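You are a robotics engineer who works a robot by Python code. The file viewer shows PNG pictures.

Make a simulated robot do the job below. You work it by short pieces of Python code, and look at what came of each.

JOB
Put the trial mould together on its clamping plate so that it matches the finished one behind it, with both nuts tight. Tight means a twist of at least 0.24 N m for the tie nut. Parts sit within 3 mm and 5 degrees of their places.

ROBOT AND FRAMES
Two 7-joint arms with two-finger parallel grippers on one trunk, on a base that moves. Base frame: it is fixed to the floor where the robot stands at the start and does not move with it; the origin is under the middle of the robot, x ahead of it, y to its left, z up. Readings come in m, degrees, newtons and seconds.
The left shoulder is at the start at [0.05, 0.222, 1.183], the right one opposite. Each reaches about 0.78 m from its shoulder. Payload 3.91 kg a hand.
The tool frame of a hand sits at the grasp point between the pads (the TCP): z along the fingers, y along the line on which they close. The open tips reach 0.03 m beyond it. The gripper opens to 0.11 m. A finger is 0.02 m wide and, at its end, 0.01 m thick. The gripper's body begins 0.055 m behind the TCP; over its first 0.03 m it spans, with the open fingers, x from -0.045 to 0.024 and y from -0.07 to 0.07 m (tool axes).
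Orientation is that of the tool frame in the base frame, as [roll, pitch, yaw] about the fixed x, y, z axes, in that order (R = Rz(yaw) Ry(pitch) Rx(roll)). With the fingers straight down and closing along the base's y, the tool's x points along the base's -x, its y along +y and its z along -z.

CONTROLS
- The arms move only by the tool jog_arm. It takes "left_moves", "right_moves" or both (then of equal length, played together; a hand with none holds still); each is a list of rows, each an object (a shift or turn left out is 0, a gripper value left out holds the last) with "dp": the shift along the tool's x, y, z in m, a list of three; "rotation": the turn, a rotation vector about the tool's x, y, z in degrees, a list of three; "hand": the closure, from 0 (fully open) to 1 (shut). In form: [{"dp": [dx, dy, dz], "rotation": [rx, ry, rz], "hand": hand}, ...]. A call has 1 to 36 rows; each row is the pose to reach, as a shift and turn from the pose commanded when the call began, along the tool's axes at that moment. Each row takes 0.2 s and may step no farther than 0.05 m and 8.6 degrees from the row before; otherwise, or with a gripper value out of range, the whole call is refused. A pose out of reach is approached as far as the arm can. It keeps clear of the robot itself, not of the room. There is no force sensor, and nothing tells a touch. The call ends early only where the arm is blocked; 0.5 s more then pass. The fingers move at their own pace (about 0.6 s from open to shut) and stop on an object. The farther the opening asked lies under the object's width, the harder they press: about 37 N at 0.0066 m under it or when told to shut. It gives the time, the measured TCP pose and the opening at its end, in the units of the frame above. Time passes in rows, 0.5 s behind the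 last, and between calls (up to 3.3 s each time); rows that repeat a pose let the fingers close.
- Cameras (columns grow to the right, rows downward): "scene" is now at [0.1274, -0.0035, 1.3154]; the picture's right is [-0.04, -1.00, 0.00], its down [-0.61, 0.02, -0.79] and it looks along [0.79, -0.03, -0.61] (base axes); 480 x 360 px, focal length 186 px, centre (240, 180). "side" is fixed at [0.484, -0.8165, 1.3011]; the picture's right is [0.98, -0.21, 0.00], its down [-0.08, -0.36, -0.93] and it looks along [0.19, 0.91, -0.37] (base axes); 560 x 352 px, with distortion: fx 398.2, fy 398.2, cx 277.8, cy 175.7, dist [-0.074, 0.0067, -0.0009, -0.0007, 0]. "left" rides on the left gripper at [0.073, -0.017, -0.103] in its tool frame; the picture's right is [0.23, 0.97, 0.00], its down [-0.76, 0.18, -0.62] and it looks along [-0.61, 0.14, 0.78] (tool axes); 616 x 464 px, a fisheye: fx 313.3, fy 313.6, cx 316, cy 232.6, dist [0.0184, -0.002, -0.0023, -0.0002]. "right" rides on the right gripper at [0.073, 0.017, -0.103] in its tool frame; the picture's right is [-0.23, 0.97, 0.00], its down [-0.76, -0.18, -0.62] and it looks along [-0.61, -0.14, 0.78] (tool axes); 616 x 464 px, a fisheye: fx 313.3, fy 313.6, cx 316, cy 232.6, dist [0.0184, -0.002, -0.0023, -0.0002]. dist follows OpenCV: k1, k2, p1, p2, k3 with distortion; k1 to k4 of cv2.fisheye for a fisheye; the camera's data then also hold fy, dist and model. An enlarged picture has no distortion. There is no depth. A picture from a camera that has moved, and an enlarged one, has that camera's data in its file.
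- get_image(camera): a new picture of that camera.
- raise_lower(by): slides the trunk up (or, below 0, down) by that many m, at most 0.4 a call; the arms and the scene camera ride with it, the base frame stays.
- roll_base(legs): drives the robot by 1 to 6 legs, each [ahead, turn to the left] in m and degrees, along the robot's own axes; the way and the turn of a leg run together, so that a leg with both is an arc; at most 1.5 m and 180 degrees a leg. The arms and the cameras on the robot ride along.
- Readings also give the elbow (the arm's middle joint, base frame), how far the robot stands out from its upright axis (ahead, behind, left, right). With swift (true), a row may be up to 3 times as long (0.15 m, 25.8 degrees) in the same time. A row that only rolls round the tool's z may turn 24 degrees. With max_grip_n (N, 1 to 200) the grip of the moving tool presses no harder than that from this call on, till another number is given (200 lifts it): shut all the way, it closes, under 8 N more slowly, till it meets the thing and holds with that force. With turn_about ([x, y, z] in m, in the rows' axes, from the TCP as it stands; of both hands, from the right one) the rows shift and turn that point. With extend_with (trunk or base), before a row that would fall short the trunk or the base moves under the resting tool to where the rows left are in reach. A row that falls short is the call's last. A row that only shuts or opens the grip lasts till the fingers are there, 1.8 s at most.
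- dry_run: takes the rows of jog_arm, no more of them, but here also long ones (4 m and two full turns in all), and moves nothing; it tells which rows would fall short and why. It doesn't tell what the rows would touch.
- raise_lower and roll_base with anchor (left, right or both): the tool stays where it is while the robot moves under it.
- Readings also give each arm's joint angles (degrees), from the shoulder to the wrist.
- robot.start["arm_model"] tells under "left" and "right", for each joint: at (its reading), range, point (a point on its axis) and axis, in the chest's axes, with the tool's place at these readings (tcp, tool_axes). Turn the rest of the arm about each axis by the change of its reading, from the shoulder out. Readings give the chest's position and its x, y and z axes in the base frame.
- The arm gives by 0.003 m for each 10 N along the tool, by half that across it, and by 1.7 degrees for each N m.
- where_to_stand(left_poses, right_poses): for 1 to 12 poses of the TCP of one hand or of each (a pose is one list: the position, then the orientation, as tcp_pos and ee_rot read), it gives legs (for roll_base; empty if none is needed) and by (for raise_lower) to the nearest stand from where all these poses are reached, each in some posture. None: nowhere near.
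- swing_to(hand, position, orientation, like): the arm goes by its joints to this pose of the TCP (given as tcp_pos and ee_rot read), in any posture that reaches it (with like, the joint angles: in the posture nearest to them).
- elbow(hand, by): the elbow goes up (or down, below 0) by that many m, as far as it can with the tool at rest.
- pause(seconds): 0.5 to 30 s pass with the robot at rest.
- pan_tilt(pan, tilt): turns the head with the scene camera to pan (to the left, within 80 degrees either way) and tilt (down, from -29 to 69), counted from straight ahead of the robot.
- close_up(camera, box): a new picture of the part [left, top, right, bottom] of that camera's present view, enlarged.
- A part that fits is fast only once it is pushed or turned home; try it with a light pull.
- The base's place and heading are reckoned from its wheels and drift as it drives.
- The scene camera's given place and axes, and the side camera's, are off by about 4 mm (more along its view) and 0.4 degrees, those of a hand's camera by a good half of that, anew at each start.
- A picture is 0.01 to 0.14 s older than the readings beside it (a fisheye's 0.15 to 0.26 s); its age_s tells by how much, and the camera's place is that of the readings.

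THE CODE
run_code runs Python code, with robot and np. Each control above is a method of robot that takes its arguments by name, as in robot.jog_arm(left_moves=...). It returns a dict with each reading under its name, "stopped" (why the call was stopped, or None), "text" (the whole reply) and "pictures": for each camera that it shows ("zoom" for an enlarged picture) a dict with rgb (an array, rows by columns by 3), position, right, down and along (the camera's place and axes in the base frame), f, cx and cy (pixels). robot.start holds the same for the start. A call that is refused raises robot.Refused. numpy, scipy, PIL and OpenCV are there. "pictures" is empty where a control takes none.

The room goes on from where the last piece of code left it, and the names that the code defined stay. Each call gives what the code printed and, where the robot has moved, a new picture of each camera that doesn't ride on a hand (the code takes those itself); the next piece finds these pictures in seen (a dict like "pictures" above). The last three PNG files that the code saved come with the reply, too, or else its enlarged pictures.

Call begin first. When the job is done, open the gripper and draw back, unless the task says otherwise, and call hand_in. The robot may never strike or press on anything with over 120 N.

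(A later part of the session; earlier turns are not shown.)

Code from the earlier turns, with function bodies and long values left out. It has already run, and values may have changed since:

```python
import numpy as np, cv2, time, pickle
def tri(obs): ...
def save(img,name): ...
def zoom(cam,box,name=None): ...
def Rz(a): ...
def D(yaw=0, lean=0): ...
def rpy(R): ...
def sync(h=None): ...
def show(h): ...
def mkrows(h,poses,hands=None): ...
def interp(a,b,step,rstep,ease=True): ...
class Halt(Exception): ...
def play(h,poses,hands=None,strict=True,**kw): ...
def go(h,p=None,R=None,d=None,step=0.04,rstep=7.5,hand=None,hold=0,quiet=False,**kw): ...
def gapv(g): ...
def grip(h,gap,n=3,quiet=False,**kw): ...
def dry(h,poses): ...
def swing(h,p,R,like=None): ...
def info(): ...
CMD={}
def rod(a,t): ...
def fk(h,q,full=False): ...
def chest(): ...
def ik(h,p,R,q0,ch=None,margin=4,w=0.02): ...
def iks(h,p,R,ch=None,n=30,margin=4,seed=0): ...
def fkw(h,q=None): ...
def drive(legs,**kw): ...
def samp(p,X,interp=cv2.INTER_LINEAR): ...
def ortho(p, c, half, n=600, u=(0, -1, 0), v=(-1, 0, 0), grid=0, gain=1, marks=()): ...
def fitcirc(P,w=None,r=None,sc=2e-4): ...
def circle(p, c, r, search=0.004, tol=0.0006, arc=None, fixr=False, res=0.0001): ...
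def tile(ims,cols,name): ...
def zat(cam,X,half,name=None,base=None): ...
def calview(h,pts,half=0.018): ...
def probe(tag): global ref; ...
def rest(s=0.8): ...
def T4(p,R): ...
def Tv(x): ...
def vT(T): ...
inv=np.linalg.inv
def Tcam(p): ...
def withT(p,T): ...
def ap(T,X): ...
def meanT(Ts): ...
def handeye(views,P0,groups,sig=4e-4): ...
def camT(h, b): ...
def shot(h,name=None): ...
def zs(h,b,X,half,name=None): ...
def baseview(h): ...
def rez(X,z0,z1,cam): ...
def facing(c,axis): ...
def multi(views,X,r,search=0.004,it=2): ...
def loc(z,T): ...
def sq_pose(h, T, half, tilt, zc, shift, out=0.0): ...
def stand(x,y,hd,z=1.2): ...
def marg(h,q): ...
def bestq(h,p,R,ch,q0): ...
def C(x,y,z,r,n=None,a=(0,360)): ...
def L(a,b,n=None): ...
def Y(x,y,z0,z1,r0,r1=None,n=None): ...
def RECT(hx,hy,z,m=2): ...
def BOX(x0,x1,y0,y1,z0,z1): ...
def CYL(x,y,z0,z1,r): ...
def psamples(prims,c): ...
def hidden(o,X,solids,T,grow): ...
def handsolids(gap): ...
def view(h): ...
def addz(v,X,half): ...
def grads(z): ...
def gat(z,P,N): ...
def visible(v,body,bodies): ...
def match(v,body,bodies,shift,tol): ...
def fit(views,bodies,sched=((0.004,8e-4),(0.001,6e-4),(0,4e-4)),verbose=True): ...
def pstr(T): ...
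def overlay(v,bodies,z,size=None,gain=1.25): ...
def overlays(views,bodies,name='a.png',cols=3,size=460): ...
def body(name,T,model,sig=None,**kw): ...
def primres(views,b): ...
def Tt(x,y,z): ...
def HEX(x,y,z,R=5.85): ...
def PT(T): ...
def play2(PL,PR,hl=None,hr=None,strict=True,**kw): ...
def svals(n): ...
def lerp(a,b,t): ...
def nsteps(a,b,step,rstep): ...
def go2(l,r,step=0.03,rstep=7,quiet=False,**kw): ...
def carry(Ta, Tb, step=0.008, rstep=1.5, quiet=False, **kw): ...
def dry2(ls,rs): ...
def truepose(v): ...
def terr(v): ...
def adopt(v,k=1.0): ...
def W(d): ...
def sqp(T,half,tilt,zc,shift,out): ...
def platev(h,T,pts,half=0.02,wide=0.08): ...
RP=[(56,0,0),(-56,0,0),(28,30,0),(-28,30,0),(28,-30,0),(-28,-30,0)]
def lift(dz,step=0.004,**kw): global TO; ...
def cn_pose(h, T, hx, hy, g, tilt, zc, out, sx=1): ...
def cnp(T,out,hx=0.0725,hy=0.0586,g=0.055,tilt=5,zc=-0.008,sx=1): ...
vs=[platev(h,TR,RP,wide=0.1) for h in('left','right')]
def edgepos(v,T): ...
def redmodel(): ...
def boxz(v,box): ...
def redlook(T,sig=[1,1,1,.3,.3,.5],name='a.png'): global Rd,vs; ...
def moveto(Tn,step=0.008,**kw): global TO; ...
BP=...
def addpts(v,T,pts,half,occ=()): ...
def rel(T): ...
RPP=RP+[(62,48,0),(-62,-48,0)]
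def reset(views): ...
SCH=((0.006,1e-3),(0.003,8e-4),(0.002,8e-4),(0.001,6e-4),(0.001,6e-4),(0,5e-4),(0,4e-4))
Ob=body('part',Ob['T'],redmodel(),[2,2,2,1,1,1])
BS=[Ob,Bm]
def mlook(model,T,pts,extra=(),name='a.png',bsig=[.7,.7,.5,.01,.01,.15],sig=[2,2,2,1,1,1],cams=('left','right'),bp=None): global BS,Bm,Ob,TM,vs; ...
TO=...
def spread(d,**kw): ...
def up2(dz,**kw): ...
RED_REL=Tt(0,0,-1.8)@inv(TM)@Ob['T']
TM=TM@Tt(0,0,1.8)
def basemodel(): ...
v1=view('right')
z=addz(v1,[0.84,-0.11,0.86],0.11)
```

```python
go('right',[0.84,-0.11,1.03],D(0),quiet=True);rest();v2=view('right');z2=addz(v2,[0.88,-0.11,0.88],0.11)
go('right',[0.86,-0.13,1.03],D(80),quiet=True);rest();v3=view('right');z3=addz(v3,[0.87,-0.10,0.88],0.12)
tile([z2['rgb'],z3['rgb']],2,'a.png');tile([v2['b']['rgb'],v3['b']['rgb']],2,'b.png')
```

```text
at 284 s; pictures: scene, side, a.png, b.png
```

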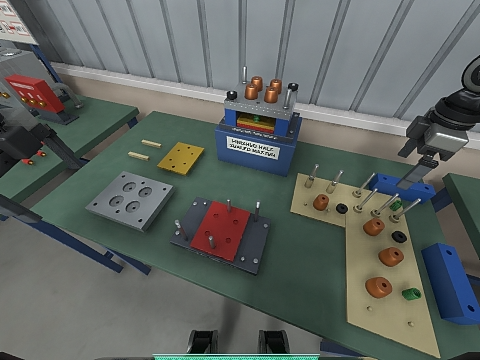

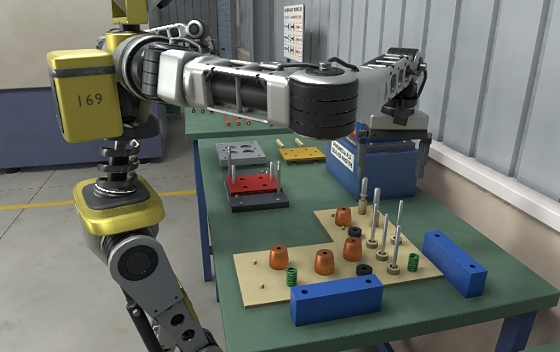

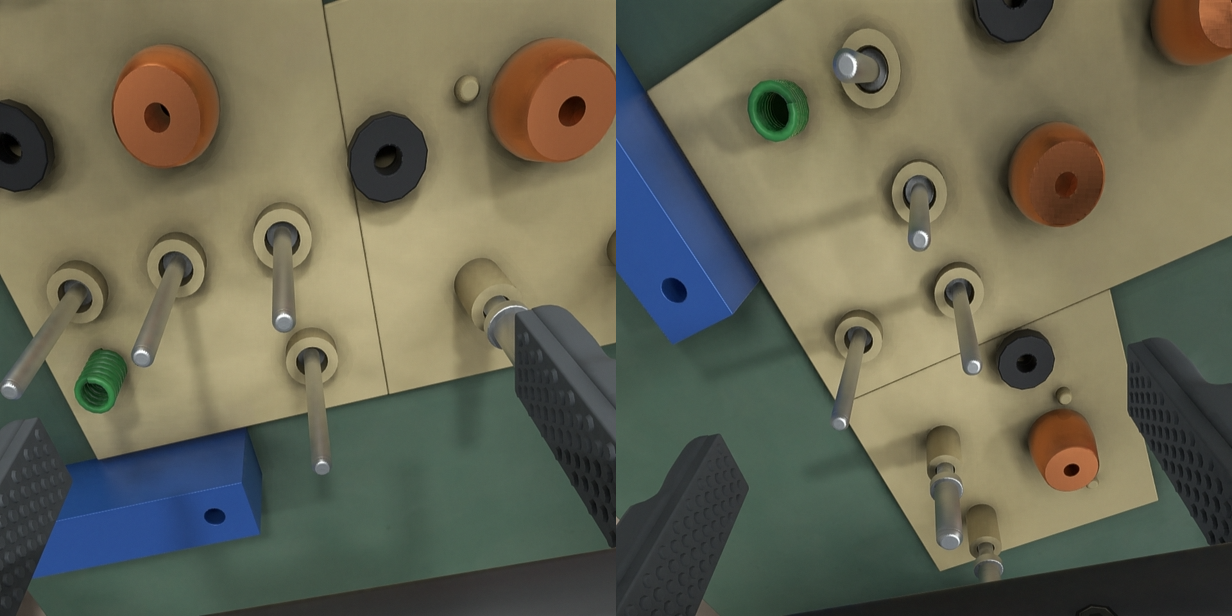

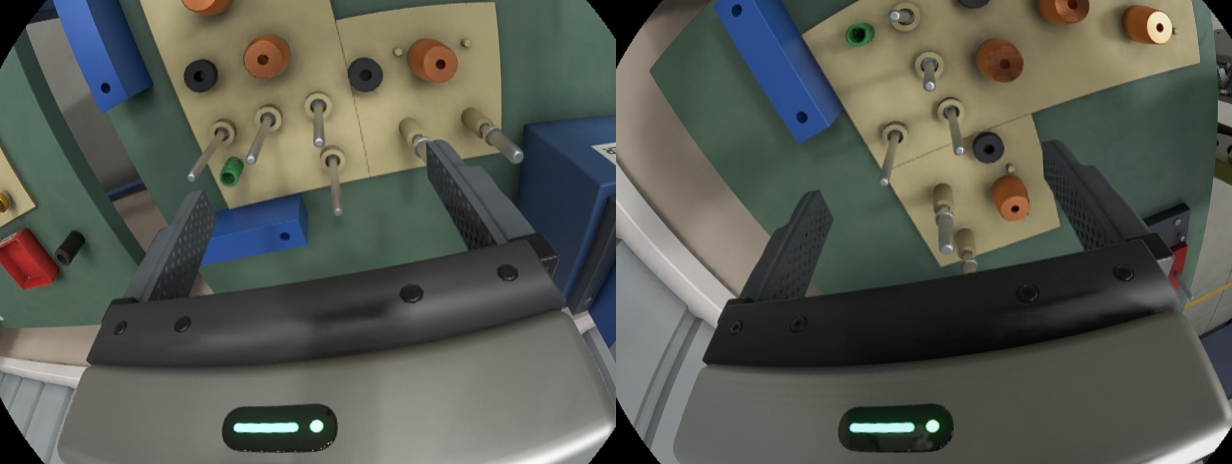

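```python
PP={}
for n,a,b_ in [('pA',(284,322),(972-616,367)),('pB',(142,357),(920-616,240)),('pC',(9,391),(846-616,66)),('pD',(322,467),(839-616,424)),('cupA',(283,237),(959-616,293)),('spring2',(96,393),(774-616,110)),('nut1',(387,160),(1026-616,363)),('core3',(157,117),(1066-616,185)),('core4',(572,111),(1072-616,470)),('blk2hole',(214,516),(674-616,290)),('matcorner',(99,458),(648-616,91))]:
    X,e=tri([(z2,a),(z3,b_)]);PP[n]=X;print(n,X,e)
X,e=tri([(v1['zs'][0],(571,492)),(z3,(949-616,543))]);PP['pil1']=X;print(X,e)
def side(z,X,half,n=500,dz=0,gain=1.3,grid=0.005):
    # view on the upright plane through X that faces the camera
    d=np.array(X)-z['position'];d[2]=0;d/=np.linalg.norm(d);T=T4([X[0],X[1],dz],np.array([d,[-d[1],d[0],0],[0,0,1]]).T)
    return ortho(loc(z,T),[0,0,X[2]-dz],half,n=n,u=(0,-1,0),v=(0,0,-1),grid=grid,gain=gain)
zA=addz(v3,PP['pA'],0.015);zD=addz(v3,PP['pD']-[0,0,0.05],0.04);zC=addz(v3,PP['cupA'],0.018)
tile([ortho(zA,PP['pA'],0.008,n=500,grid=0.002),ortho(zC,PP['cupA'],0.016,n=500,grid=0.004),zC['rgb']],3,'a.png')
```

```text
pA [ 0.8459 -0.1092  0.9307] [0.0001 0.0001]
pB [ 0.8465 -0.1593  0.9309] [0.0002 0.0002]
pC [ 0.8478 -0.2096  0.9312] [0.0001 0.0001]
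pD [ 0.9058 -0.1079  0.9311] [0.0001 0.0001]
cupA [ 0.8457 -0.1089  0.8355] [0.0001 0.0001]
spring2 [ 0.8887 -0.2128  0.857 ] [0.0006 0.0006]
nut1 [ 0.8243 -0.0607  0.8432] [0. 0.]
core3 [ 0.7865 -0.1419  0.867 ] [0.0001 0.0001]
core4 [0.8189 0.0023 0.8682] [0.0001 0.0001]
blk2hole [ 0.9632 -0.1737  0.8744] [0.0001 0.0001]
matcorner [ 0.9438 -0.2427  0.824 ] [0.0004 0.0004]
[ 0.8895 -0.0226  0.9259] [0.0004 0.0004]
at 284 s; pictures: a.png
```

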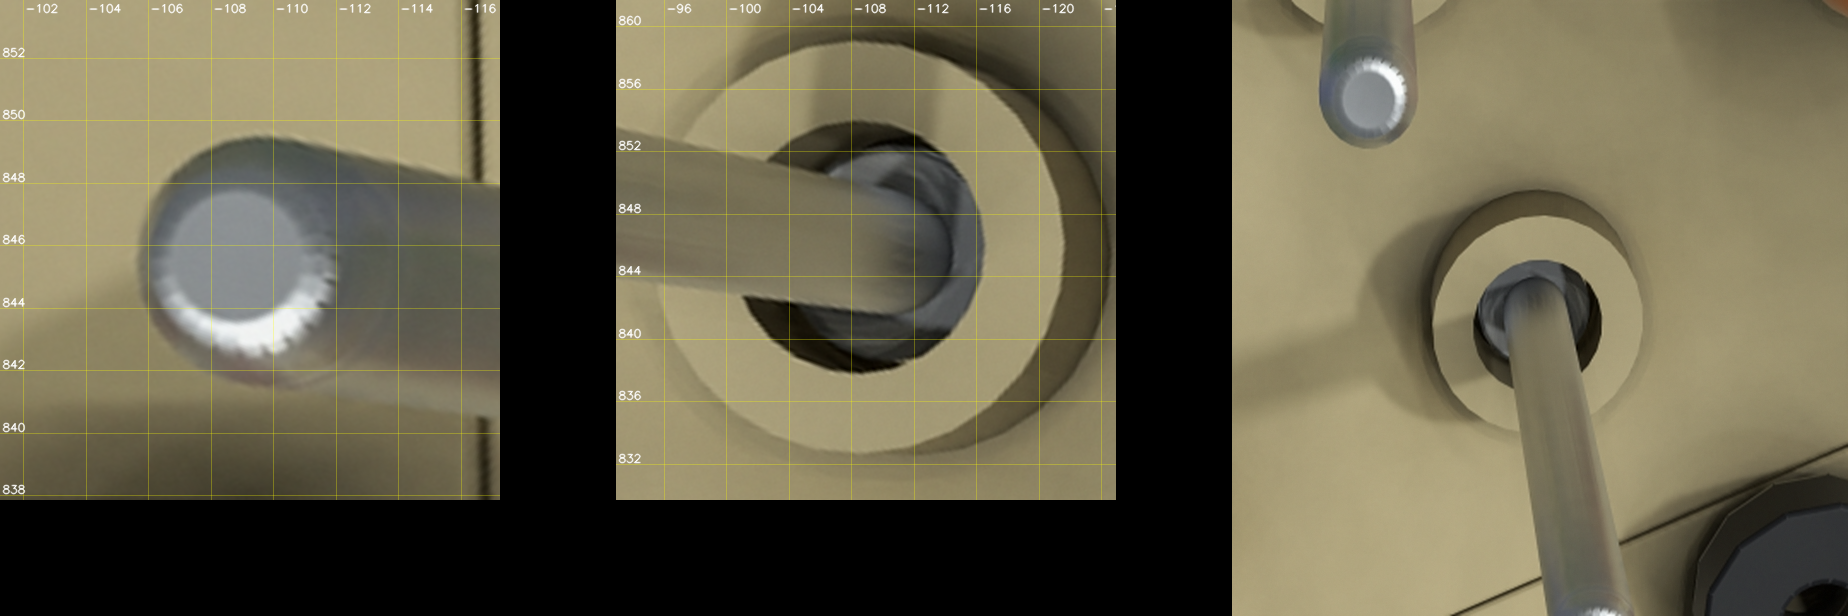

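```python
PL=105.5
def pinmodel(head=True):
    P=[Y(0,0,12,PL-4,4,n=30),C(0,0,PL,2.1,12)]
    if head: P+=[C(0,0,5,7,30),C(0,0,0,7,30)]
    return P,[CYL(0,0,0,PL-1.5,4),CYL(0,0,0,5,7)]
def goto_true(h,v,T,**kw):
    # shifts the command so that the true pose seen in view v becomes T
    Tn=T@inv(truepose(v))@v['cmd'];return go(h,*PT(Tn),**kw)
OBS=([0.63,0.43,0.925],D(-90,32))
print(dry('left',[([0.60,0.46,1.05],D(-90,32)),OBS]))
go('left',[0.60,0.46,1.05],D(-90,32),quiet=True);go('left',*OBS,step=0.03)
go('right',PP['pA']+[0,0,0.09],D(0),hand=gapv(0.026),quiet=True);go('right',PP['pA']+[0,0,0.045],D(0));rest()
vl=view('left');addpts(vl,TM,BP+RP,0.022);boxz(vl,[170,50,450,330])
Bm=body('base',TM,basemodel(),[10,10,1,.01,.01,2]);Rd=body('red',TM@RED_REL,redmodel(),[10,10,1,.01,.01,2]);fit([vl],[Bm,Rd],((0.015,1e-3),)+SCH)
tile([overlay(vl,[Bm,Rd],vl['zs'][-1]),vl['b']['rgb']],2,'a.png')
def seepin(X,h='right'):
    v=view(h);addz(v,X,0.02);addz(v,X-[0,0,0.05],0.03);addz(v,X-[0,0,0.09],0.025)
    m=pinmodel(False);m[0].append(C(0,0,10,13.1));m[0].append(C(0,0,10,8.05))
    b=body('pin',T4(X-[0,0,PL*1e-3],np.eye(3)),m,[2,2,.3,.1,.1,.01]);fit([v],[b],SCH);return v,b
v,b=seepin(PP['pA']);overlays([v],[b],'b.png')
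```

```text
every row is in reach
left t=288 pos [0.6307 0.4303 0.9257] meas-cmd mm [0.7 0.3 0.7] rot [ 0.3   0.08 -0.05] gap 0.1099 q [73.4, 58.5, -91.7, 95.6, 112.3, -68.1, -82.5] stopped None
right t=293 pos [ 0.8455 -0.1102  0.9765] meas-cmd mm [-0.4 -1.   0.8] rot [-0.3  0.3  0.2] gap 0.026 q [74.9, 70.3, -81.0, 101.4, 84.1, -86.3, 51.2] stopped None
  view left shift [ 0.  -0.  -0.4] rot 0.07 {'base': '251/272', 'red': '312/375'}
  body base pos [632.67 251.9  839.67] rot [0.   0.   1.25] sd [0.92 0.7  0.5  0.01 0.01 0.12]
  body red pos [632.97 253.44 851.94] rot [-0.01 -0.    1.37] sd [0.92 0.7  0.5  0.01 0.01 0.12]
  view right shift [ 0.   0.1 -0.6] rot 0.32 {'pin': '165/166'}
  body pin pos [ 845.8  -109.8   825.31] rot [-0.09 -0.18  0.  ] sd [0.76 0.74 0.28 0.08 0.08 0.01]
at 294 s; pictures: scene, side, a.png, b.png
```

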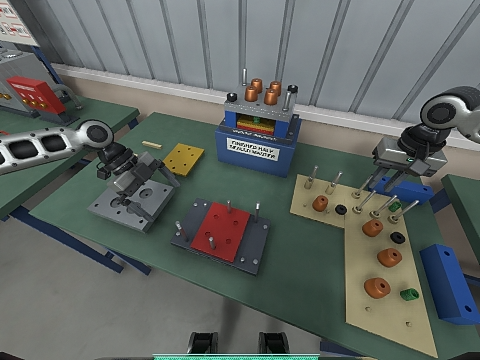

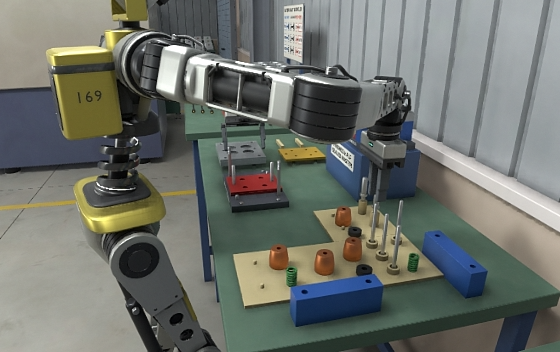

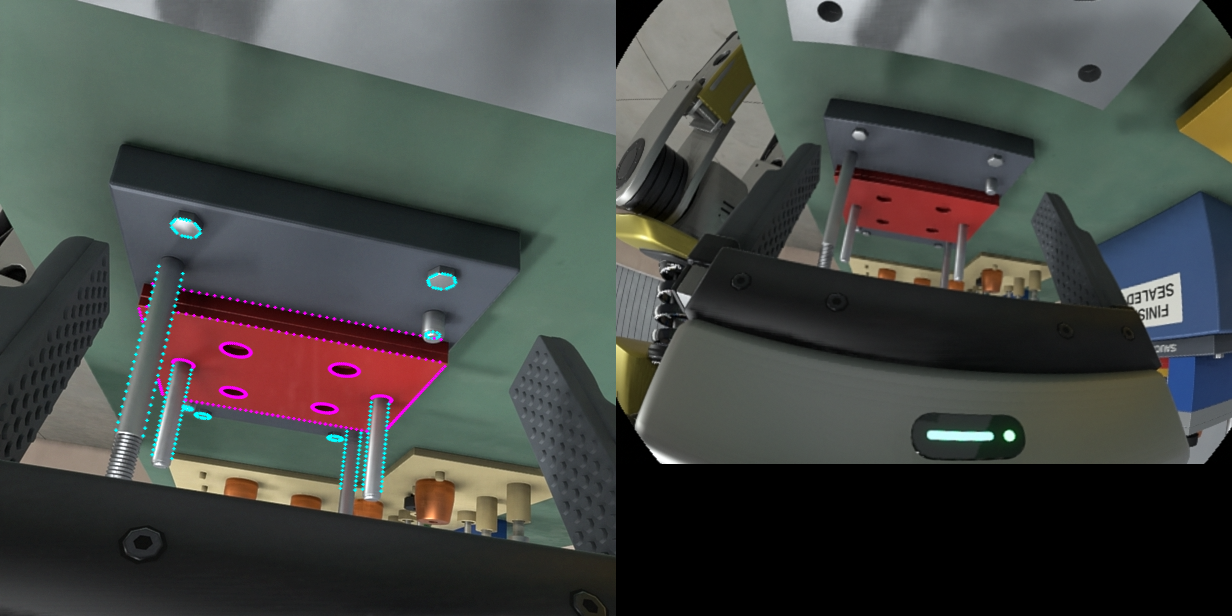

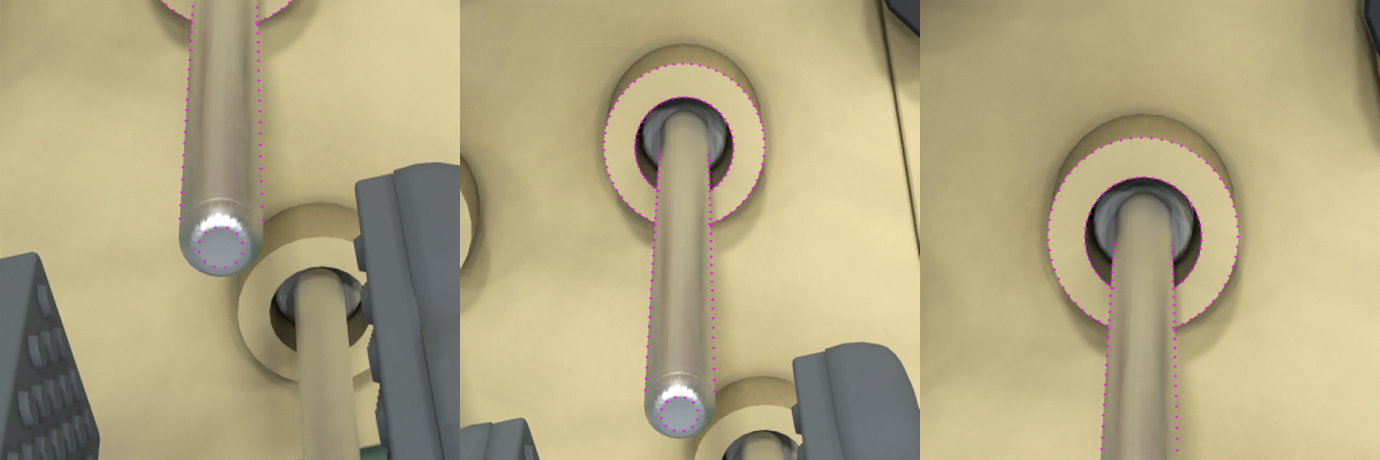

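```python
TM=Bm['T']
def shiftm(model,d):
    d=np.array(d,float);P=[];S=[]
    for p in model[0]:
        if p[0]=='circ': P.append((p[0],p[1]+d)+p[2:])
        elif p[0]=='line': P.append((p[0],p[1]+d,p[2]+d,p[3]))
        else: P.append((p[0],p[1]+d[:2],p[2]+d[2],p[3]+d[2])+p[4:])
    for s in model[1]:
        S.append((s[0],s[1]+d,s[2]+d) if s[0]=='box' else (s[0],s[1]+d[:2],s[2]+d[2],s[3]+d[2],s[4]))
    return P,S
def pickpin(v,b,yaw=0):
    top=ap(b['T'],[0,0,PL*1e-3])
    goto_true('right',v,T4(top+[0,0,0.035],D(yaw)),quiet=True)
    go('right',d=[0,0,-0.045],step=0.012,quiet=True);rest(0.5)
    G=inv(T4(top+[0,0,-0.010],D(yaw)))@T4(top-[0,0,PL*1e-3],np.eye(3))
    grip('right',0,n=2,max_grip_n=20);go('right',d=[0,0,0.015],step=0.005,quiet=True);go('right',d=[0,0,0.115],step=0.03);return G
G=pickpin(v,b);rest()
v=view('right');X=truepose(v)@G;addz(v,X[:3,3],0.015);addz(v,ap(X,[0,0,0.05]),0.05)
b=body('pin',X,pinmodel(),[1,1,.5,1,1,.01]);fit([v],[b],SCH);print(pstr(inv(truepose(v))@b['T']));overlays([v],[b],'a.png',size=616)
```

```text
right t=298 pos [ 0.8458 -0.1085  0.9216] meas-cmd mm [-0.6  0.9  0.9] rot [-0.23  0.26 -0.08] gap 0.0067 q [68.8, 68.7, -83.1, 99.1, 80.0, -78.5, 51.8] stopped None
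right t=301 pos [ 0.8435 -0.1094  1.0515] meas-cmd mm [-2.9  0.   0.8] rot [-0.23  0.26 -0.08] gap 0.0067 q [80.4, 70.7, -73.6, 102.7, 88.2, -97.8, 52.3] stopped None
  view right shift [-0.1 -0.  -0. ] rot 0.01 {'pin': '62/70'}
  body pin pos [ 844.56 -109.11  955.07] rot [ 0.24 -0.31 -0.31] sd [0.65 0.64 0.47 0.13 0.2  0.01]
pos [-0.32  0.14 95.45] rot [-179.66    0.11  180.  ]
at 302 s; pictures: scene, side, a.png
```

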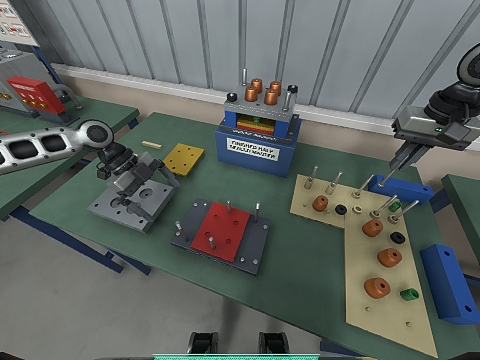

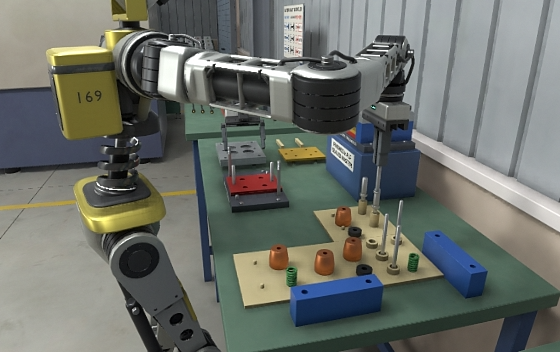

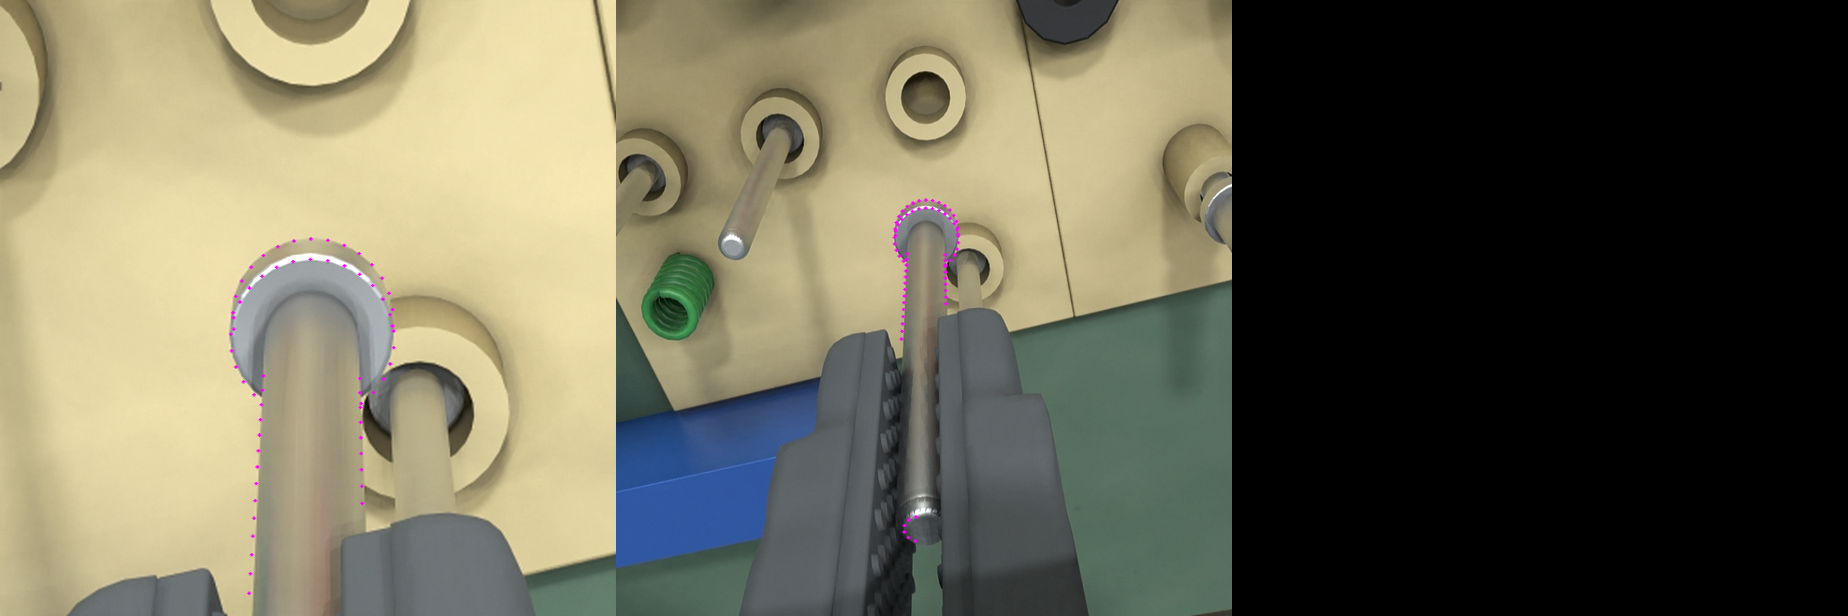

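```python
def staticmodel():
    a=basemodel();r=shiftm(redmodel(),RED_REL[:3,3]);return a[0]+r[0],a[1]+r[1]
PLACED=[]
def placed(): return [dict(name=n,T=TM@T,prims=[],solids=m[1],sig=None) for n,T,m in PLACED]
def partlook(model,T,pts,tpts,name='a.png',sig=[2,2,1.5,1,1,.01],cams=('right','left'),half=0.02,show_=2,bsig=[.7,.7,.5,.01,.01,.15],sch=None):
    # pts: zoom points on the part; tpts: zoom points in the mould frame
    global vs,Ob,Bm,TM,BS
    Ob=body('part',T,model,sig);Bm=body('base',TM,staticmodel(),bsig);BS=[Ob,Bm]+placed();vs=[]
    for h in cams:
        v=view(h)
        for X in pts: addz(v,ap(T,np.array(X)*1e-3),half)
        addpts(v,TM,tpts,0.022,[Ob]);addz(v,ap(TM,[0,0,0.04]),0.11);vs.append(v)
    fit(vs,BS,sch or SCH[1:]);TM=Bm['T'];print('IN MOULD',rel(Ob['T']),' in hand',pstr(inv(truepose(vs[0]))@Ob['T']),'hand err',terr(vs[0]))
    if name: tile([overlay(v,BS,z,460) for v in vs for z in v['zs'][:show_]+v['zs'][-1:]],show_+1,name)
    return inv(TM)@Ob['T']
def hold_to(h,Tcur,Tnew,**kw): return go(h,*PT(Tnew@inv(Tcur)@T4(*CMD[h])),**kw)
def seatT(a,b_,dz): return TM@RED_REL@Tt(a,b_,-5+dz)
def keepyaw(Tt_,Tc):
    # target Tt_ with the yaw of Tc
    T=Tt_.copy();T[:3,:3]=Rz(rpy(Tc[:3,:3])[2]);return T
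G=inv(T4(*CMD['right']))@b['T']
seat=(28,-30)
TO=T4(*CMD['right'])@G
T1=W([0,0,0.02])@TO;hold_to('right',TO,T1,quiet=True)
T2=keepyaw(seatT(*seat,128),TO);hold_to('right',T1,T2,step=0.03,quiet=True)
TO=keepyaw(seatT(*seat,11),TO);hold_to('right',T2,TO,step=0.02);rest()
r_=partlook(pinmodel(),TO,[(0,0,2),(0,0,40)],RP+[(58,80,8),(-50,112,4),(50,112,4)]);primres(vs,Ob)
```

```text
right t=308 pos [0.6634 0.2238 0.9531] meas-cmd mm [-0.6  0.8 -0.1] rot [0.11 0.04 0.02] gap 0.0067 q [77.0, 14.7, -89.9, 102.3, 76.9, -89.5, 108.5] stopped None
  view right shift [ 0.1 -0.4  0.2] rot 0.22 {'part': '62/72', 'base': '465/677'}
  view left shift [-0.1  0.1 -0.3] rot 0.09 {'part': '33/63', 'base': '494/646'}
  body part pos [663.35 223.88 857.48] rot [ 0.13 -0.67 -0.31] sd [0.42 0.4  0.35 0.08 0.09 0.01]
  body base pos [632.52 252.08 839.75] rot [0.   0.   1.25] sd [0.41 0.4  0.34 0.01 0.01 0.07]
IN MOULD pos [ 30.2  -28.86  17.74] rot [ 0.13 -0.67 -1.56]  in hand pos [-0.39  0.03 96.57] rot [ 179.84    0.59 -179.9 ] hand err (array([-1.2,  0.4,  0.8]), array([0.3 , 0.07, 0.01]))
0 cyl [0. 0.] 44 med -0.02 mad 0.06
1 circ [  0.   0. 106.] 4 med 0.02 mad 0.15
2 circ [0. 0. 5.] 49 med -0.00 mad 0.11
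3 circ [0. 0. 0.] 32 med 0.02 mad 0.20
at 309 s; pictures: scene, side, a.png
```

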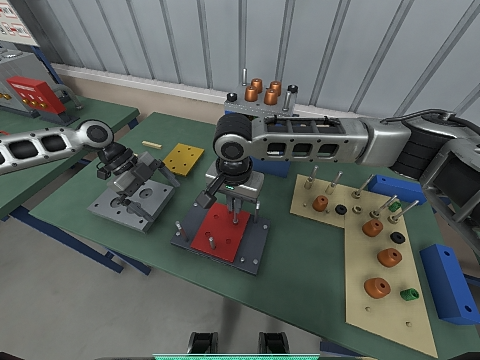

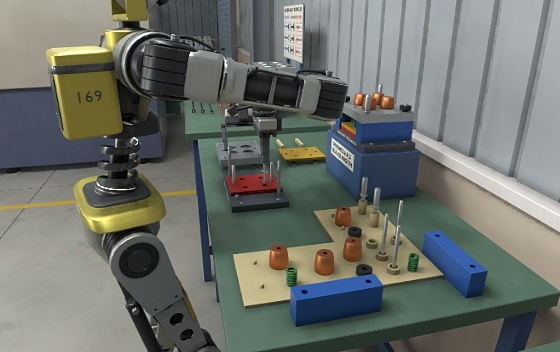

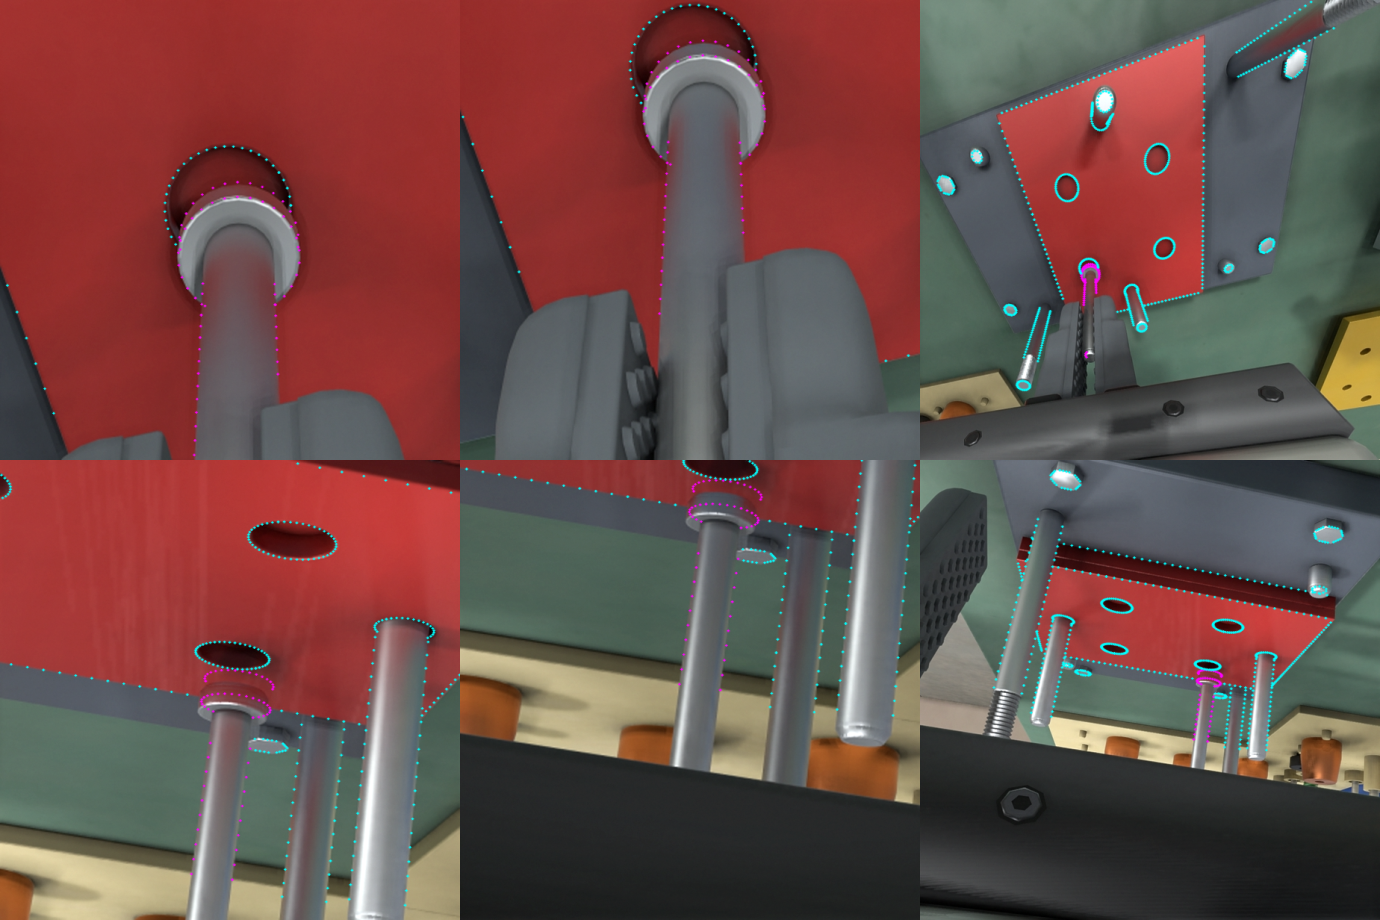

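```python
z=withT(vs[1]['zs'][0],vs[1]['T']);X=Ob['T'][:3,3]
tile([side(z,X+[0,0,0.005],0.012,n=600,dz=X[2],grid=0.002)],1,'b.png')
def pinmodel(head=True):
    P=[Y(0,0,12,PL-4,4,n=30),C(0,0,PL,2.1,12)]
    if head: P+=[C(0,0,4.5,6.7,30),C(0,0,0.4,7,30),Y(0,0,0.5,4,7,n=4)]
    return P,[CYL(0,0,0,PL-1.5,4),CYL(0,0,0,4.5,7)]
def mfit(views,bodies,ob,starts,sch,pre=True):
    # fits cameras on the other bodies first, then tries several starts for ob and keeps the best
    T0=ob['T'].copy();others=[b for b in bodies if b is not ob];Tb=[b['T'].copy() for b in others]
    if pre: fit(views,others+[dict(ob,prims=[],sig=None,grow=0.002)],sch[:-2],verbose=False)
    Tv_=[v['T'].copy() for v in views];T0s=[v.get('T0',v['T']).copy() for v in views];sg=[v['sig'] for v in views];best=None
    fixed=[dict(b,prims=[],sig=None) for b in others]
    for s in starts:
        for v,T in zip(views,Tv_): v['T']=T.copy();v['T0']=T.copy();v['sig']=np.r_[[5e-5]*3,[1e-4]*3]
        ob['T']=W(np.array(s)*1e-3)@T0;fit(views,[ob]+fixed,((0.0025,8e-4),(0.001,6e-4),(0,4e-4)),verbose=False)
        sc=sum(np.exp(-(r/2e-4)**2).sum() for v in views for b,m,r in v.get('M',[]) if b is ob)
        if best is None or sc>best[0]: best=(sc,ob['T'].copy())
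    for v,T,s in zip(views,T0s,sg): v['T0']=T;v['T']=T.copy();v['sig']=s
    ob['T']=best[1]
    for v,T in zip(views,Tv_): v['Tinit']=T
    fit(views,bodies,((0.0006,5e-4),(0,4e-4),(0,4e-4)))
s=open('h6.py').read().replace("x=np.zeros(len(sig))\n","x=np.zeros(len(sig))\n    for i,v in enumerate(views):\n        if 'Tinit' in v: x[6*i:6*i+6]=vT(inv(v['T0'])@v.pop('Tinit'))/v['sig']\n");open('h6.py','w').write(s);exec(s)
STARTS=[(0,0,0),(0,0,2.5),(0,0,-2.5),(2,0,0),(-2,0,0),(0,2,0),(0,-2,0)]
t0=time.time();reset(vs);Ob=body('part',TO,pinmodel(),[2,2,2,1,1,.01]);Bm=body('base',TM,staticmodel(),[.7,.7,.5,.01,.01,.15]);BS=[Ob,Bm]
mfit(vs,BS,Ob,STARTS,SCH[1:]);print(time.time()-t0,rel(Ob['T']));primres(vs,Ob)
tile([overlay(v,BS,v['zs'][0]) for v in vs],2,'a.png')
```

```text
view right shift [ 0.3 -0.3  0.4] rot 0.24 {'part': '69/79', 'base': '472/677'}
  view left shift [-0.2  0.2 -0.5] rot 0.09 {'part': '58/68', 'base': '519/647'}
  body part pos [662.61 224.16 860.15] rot [ 0.38  0.   -0.31] sd [0.42 0.4  0.35 0.06 0.07 0.01]
  body base pos [632.37 252.2  839.75] rot [0.   0.   1.24] sd [0.41 0.4  0.35 0.01 0.01 0.07]
3.5138866901397705 pos [ 29.47 -28.57  20.4 ] rot [ 0.38  0.   -1.56]
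0 cyl [0. 0.] 41 med 0.05 mad 0.05
1 circ [  0.   0. 106.] 6 med -0.11 mad 0.11
2 circ [0. 0. 5.] 48 med -0.16 mad 0.16
3 circ [0. 0. 0.] 36 med -0.03 mad 0.08
4 cyl [0. 0.] 16 med -0.03 mad 0.04
at 309 s; pictures: b.png, a.png
```

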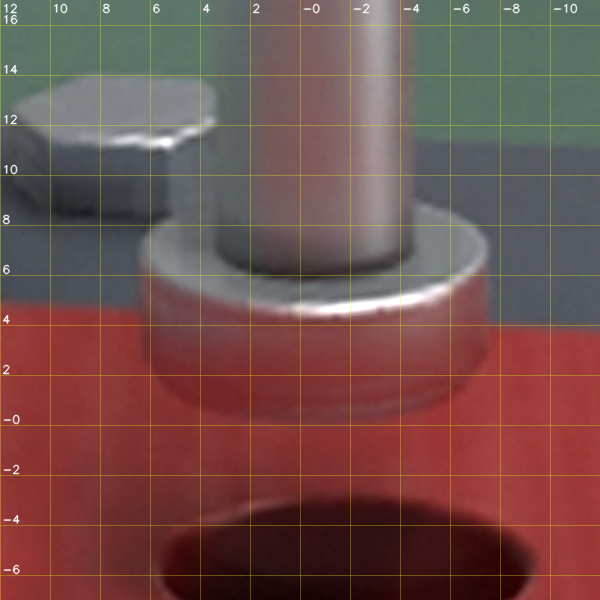

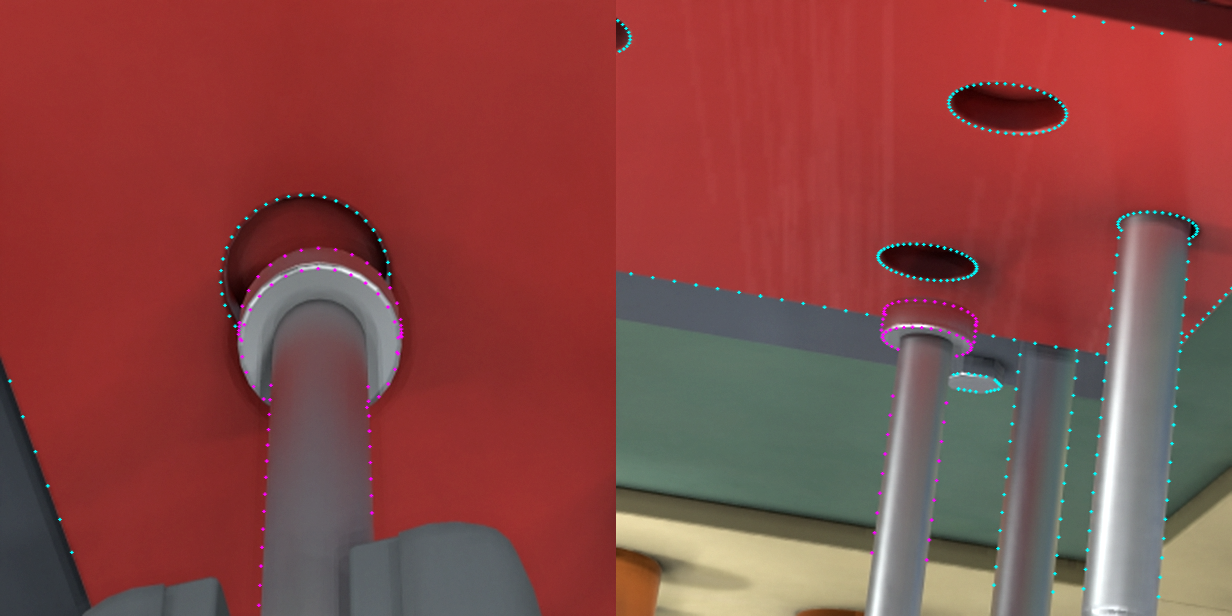

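```python
def partlook(model,T,pts,tpts,name='a.png',sig=[2,2,2,1,1,.01],cams=('right','left'),half=0.02,show_=1,bsig=[.7,.7,.5,.01,.01,.15],starts=None):
    global vs,Ob,Bm,TM,BS
    Ob=body('part',T,model,sig);Bm=body('base',TM,staticmodel(),bsig);BS=[Ob,Bm]+placed();vs=[]
    for h in cams:
        v=view(h)
        for X in pts: addz(v,ap(T,np.array(X)*1e-3),half)
        addpts(v,TM,tpts,0.022,[Ob]);addz(v,ap(TM,[0,0,0.04]),0.11);vs.append(v)
    import io,contextlib
    with contextlib.redirect_stdout(io.StringIO()): mfit(vs,BS,Ob,starts or STARTS,SCH[1:])
    TM=Bm['T'];print('IN MOULD',rel(Ob['T']),'q',Ob['q'],Bm['q'],'| in hand',np.round((inv(truepose(vs[0]))@Ob['T'])[:3,3]*1e3,1),'hand err',terr(vs[0])[0])
    if name: tile([overlay(v,BS,z,460) for v in vs for z in v['zs'][:show_]+v['zs'][-1:]],show_+1 if show_>1 else 4,name)
    return inv(TM)@Ob['T']
TM=Bm['T']
PINPTS=[(0,0,2),(0,0,40)];TP=RP+[(58,80,8),(-50,112,4),(50,112,4)]
def servo_pin(seat,Tc,tol=0.45,n=4):
    for i in range(n):
        Tn=keepyaw(seatT(*seat,7),Tc);hold_to('right',Tc,Tn,step=0.003,quiet=True);rest(0.6)
        partlook(pinmodel(),Tn,PINPTS,TP);Tc=Ob['T'].copy()
        e=(inv(seatT(*seat,0))@Tc)[:3,3]*1e3
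        if np.hypot(*e[:2])<tol: break
    return Tc,e
Tc,e=servo_pin(seat,Ob['T'].copy());print(e)
```

```text
IN MOULD pos [ 27.74 -29.98  14.  ] rot [-0.3   0.08 -1.53] q (118, 146) (926, 1288) | in hand [ 0.2  0.1 94.6] hand err [-2.   0.2  1.5]
IN MOULD pos [ 28.65 -29.5   13.83] rot [-0.05  0.01 -1.51] q (124, 151) (967, 1306) | in hand [ 0.3  0.2 94.5] hand err [-1.6  0.7  1.2]
[0.3136 0.1305 6.8552]
at 312 s; pictures: scene, side, a.png
```

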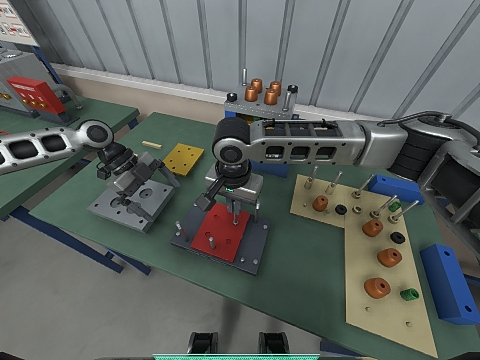

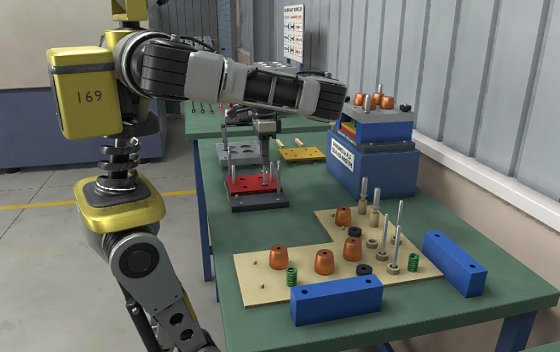

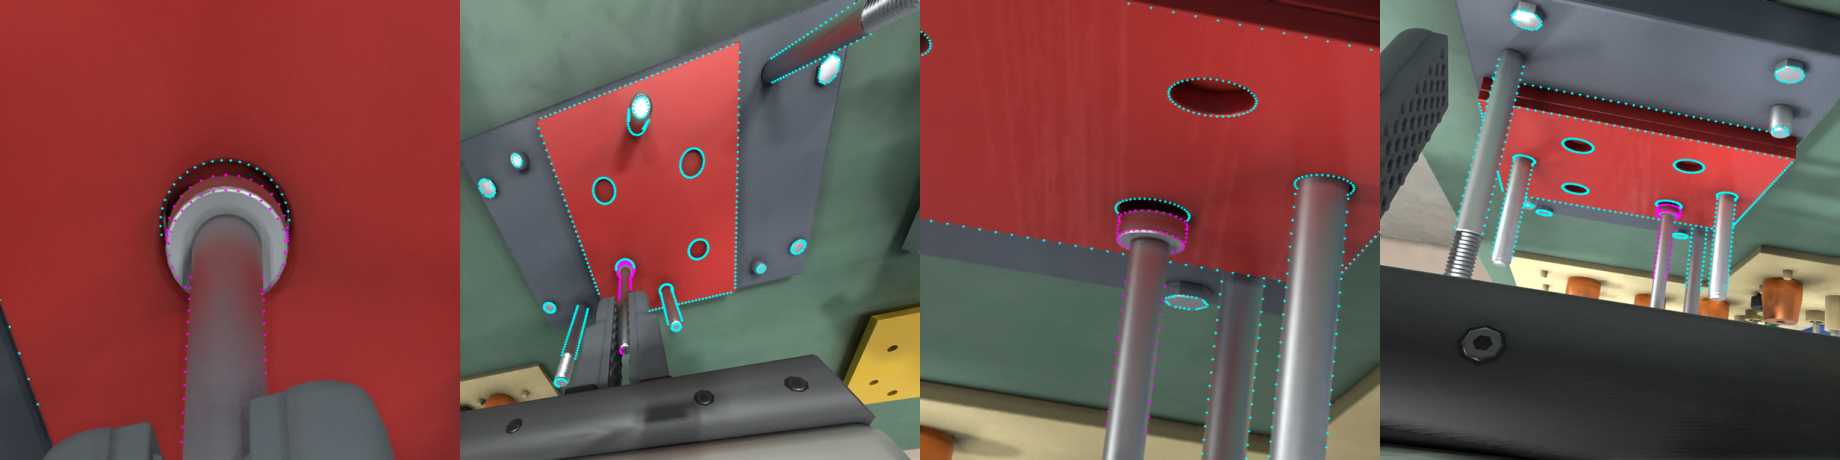

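```python
def staticmodel():
    a=basemodel();r=redmodel();r=shiftm((r[0],[BOX(-72.5,72.5,-58.6,58.6,-12,-1.5)]),RED_REL[:3,3]);return a[0]+r[0],a[1]+r[1]
def seat_pin(seat,Tc,e):
    d=-TM[:3,:3]@np.r_[e[:2]*0.5,e[2]+0.7]*1e-3
    go('right',d=d,step=0.002,quiet=True);rest(0.6)
    partlook(pinmodel(),W(d+[0,0,0.0007])@Tc,PINPTS,TP,starts=[(0,0,0),(0,0,2),(0,0,4.5)])
    return (inv(seatT(*seat,0))@Ob['T'])[:3,3]*1e3
print(seat_pin(seat,Tc,e))
```

```text
IN MOULD pos [ 28.55 -29.43  11.35] rot [-0.2   0.2  -1.53] q (112, 141) (932, 1298) | in hand [ 0.2  0.2 90.1] hand err [-1.2  0.7  2. ]
[0.2138 0.1953 4.3767]
at 314 s; pictures: scene, side, a.png
```

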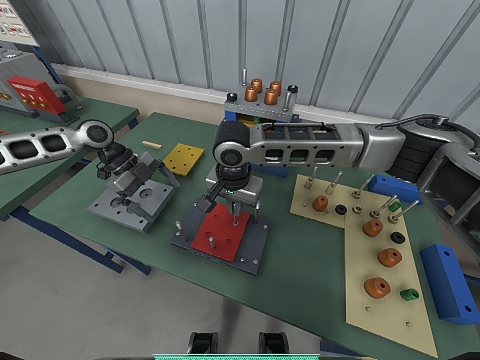

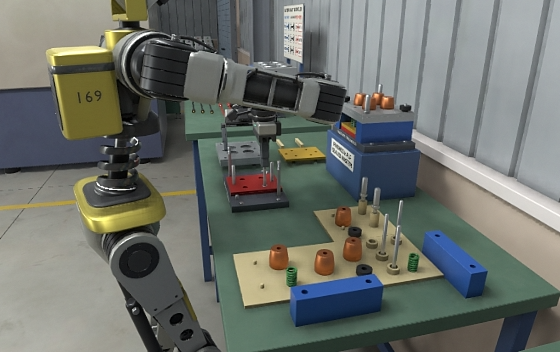

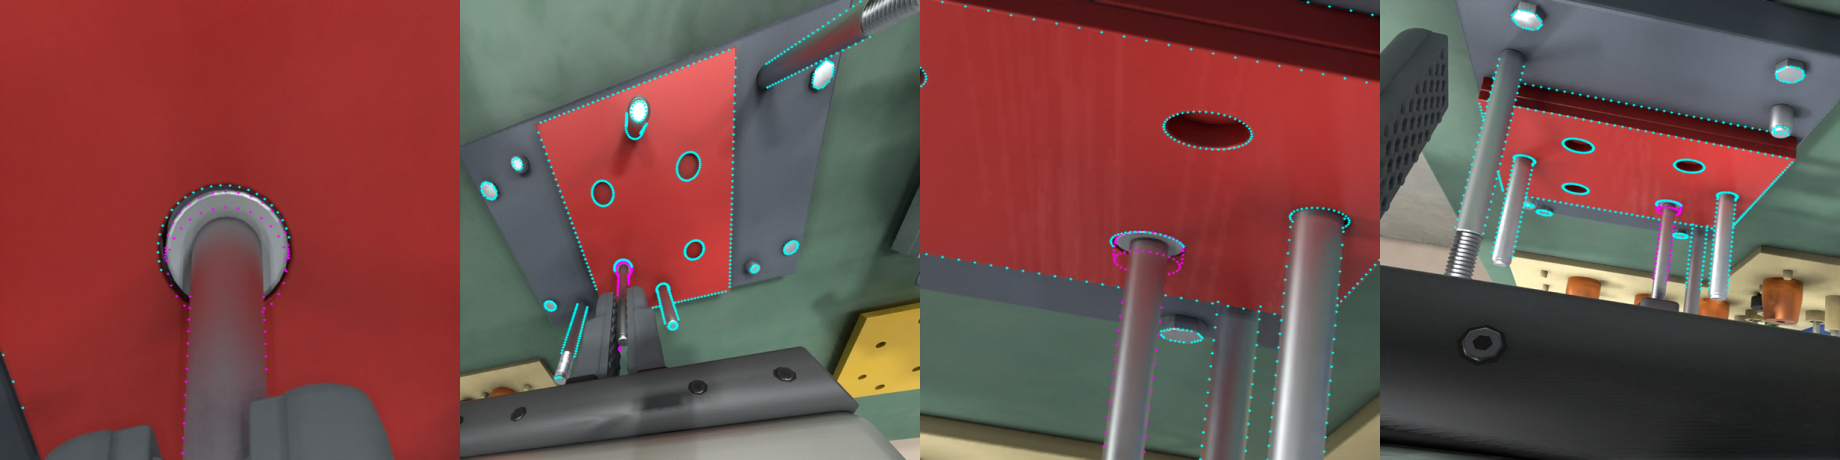

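```python
def pinseated():
    return [Y(0,0,12,PL-4,4,n=30),C(0,0,PL,2.1,12),C(0,0,4.5,6.8,30)],pinmodel()[1]
def seat_pin(seat,Tc,e):
    d=-TM[:3,:3]@np.r_[e[:2]*0.5,e[2]+0.7]*1e-3
    go('right',d=d,step=0.002,quiet=True);rest(0.6)
    partlook(pinseated(),W(d+[0,0,0.0007])@Tc,PINPTS,TP,starts=[(0,0,0),(0,0,2),(0,0,4.5)])
    return (inv(seatT(*seat,0))@Ob['T'])[:3,3]*1e3
def letgo(gap=0.026,up=0.07):
    grip('right',0.012,n=2,quiet=True);grip('right',gap,n=2,quiet=True);go('right',d=[0,0,up],step=0.02,quiet=True);rest(0.6)
letgo()
T=partlook(pinseated(),seatT(*seat,0),PINPTS+[(0,0,100)],TP,sig=[1,1,1,1.5,1.5,.01],show_=3)
print('top',ap(T,[0,0,PL*1e-3])*1e3)
```

```text
IN MOULD pos [ 28.75 -29.4    7.17] rot [-0.02 -0.42  0.15] q (132, 145) (983, 1310) | in hand [  0.1   1.5 163.8] hand err [-1.3 -0.2  1.5]
top [ 27.9636 -29.3674 112.6695]
at 318 s; pictures: scene, side, a.png
```

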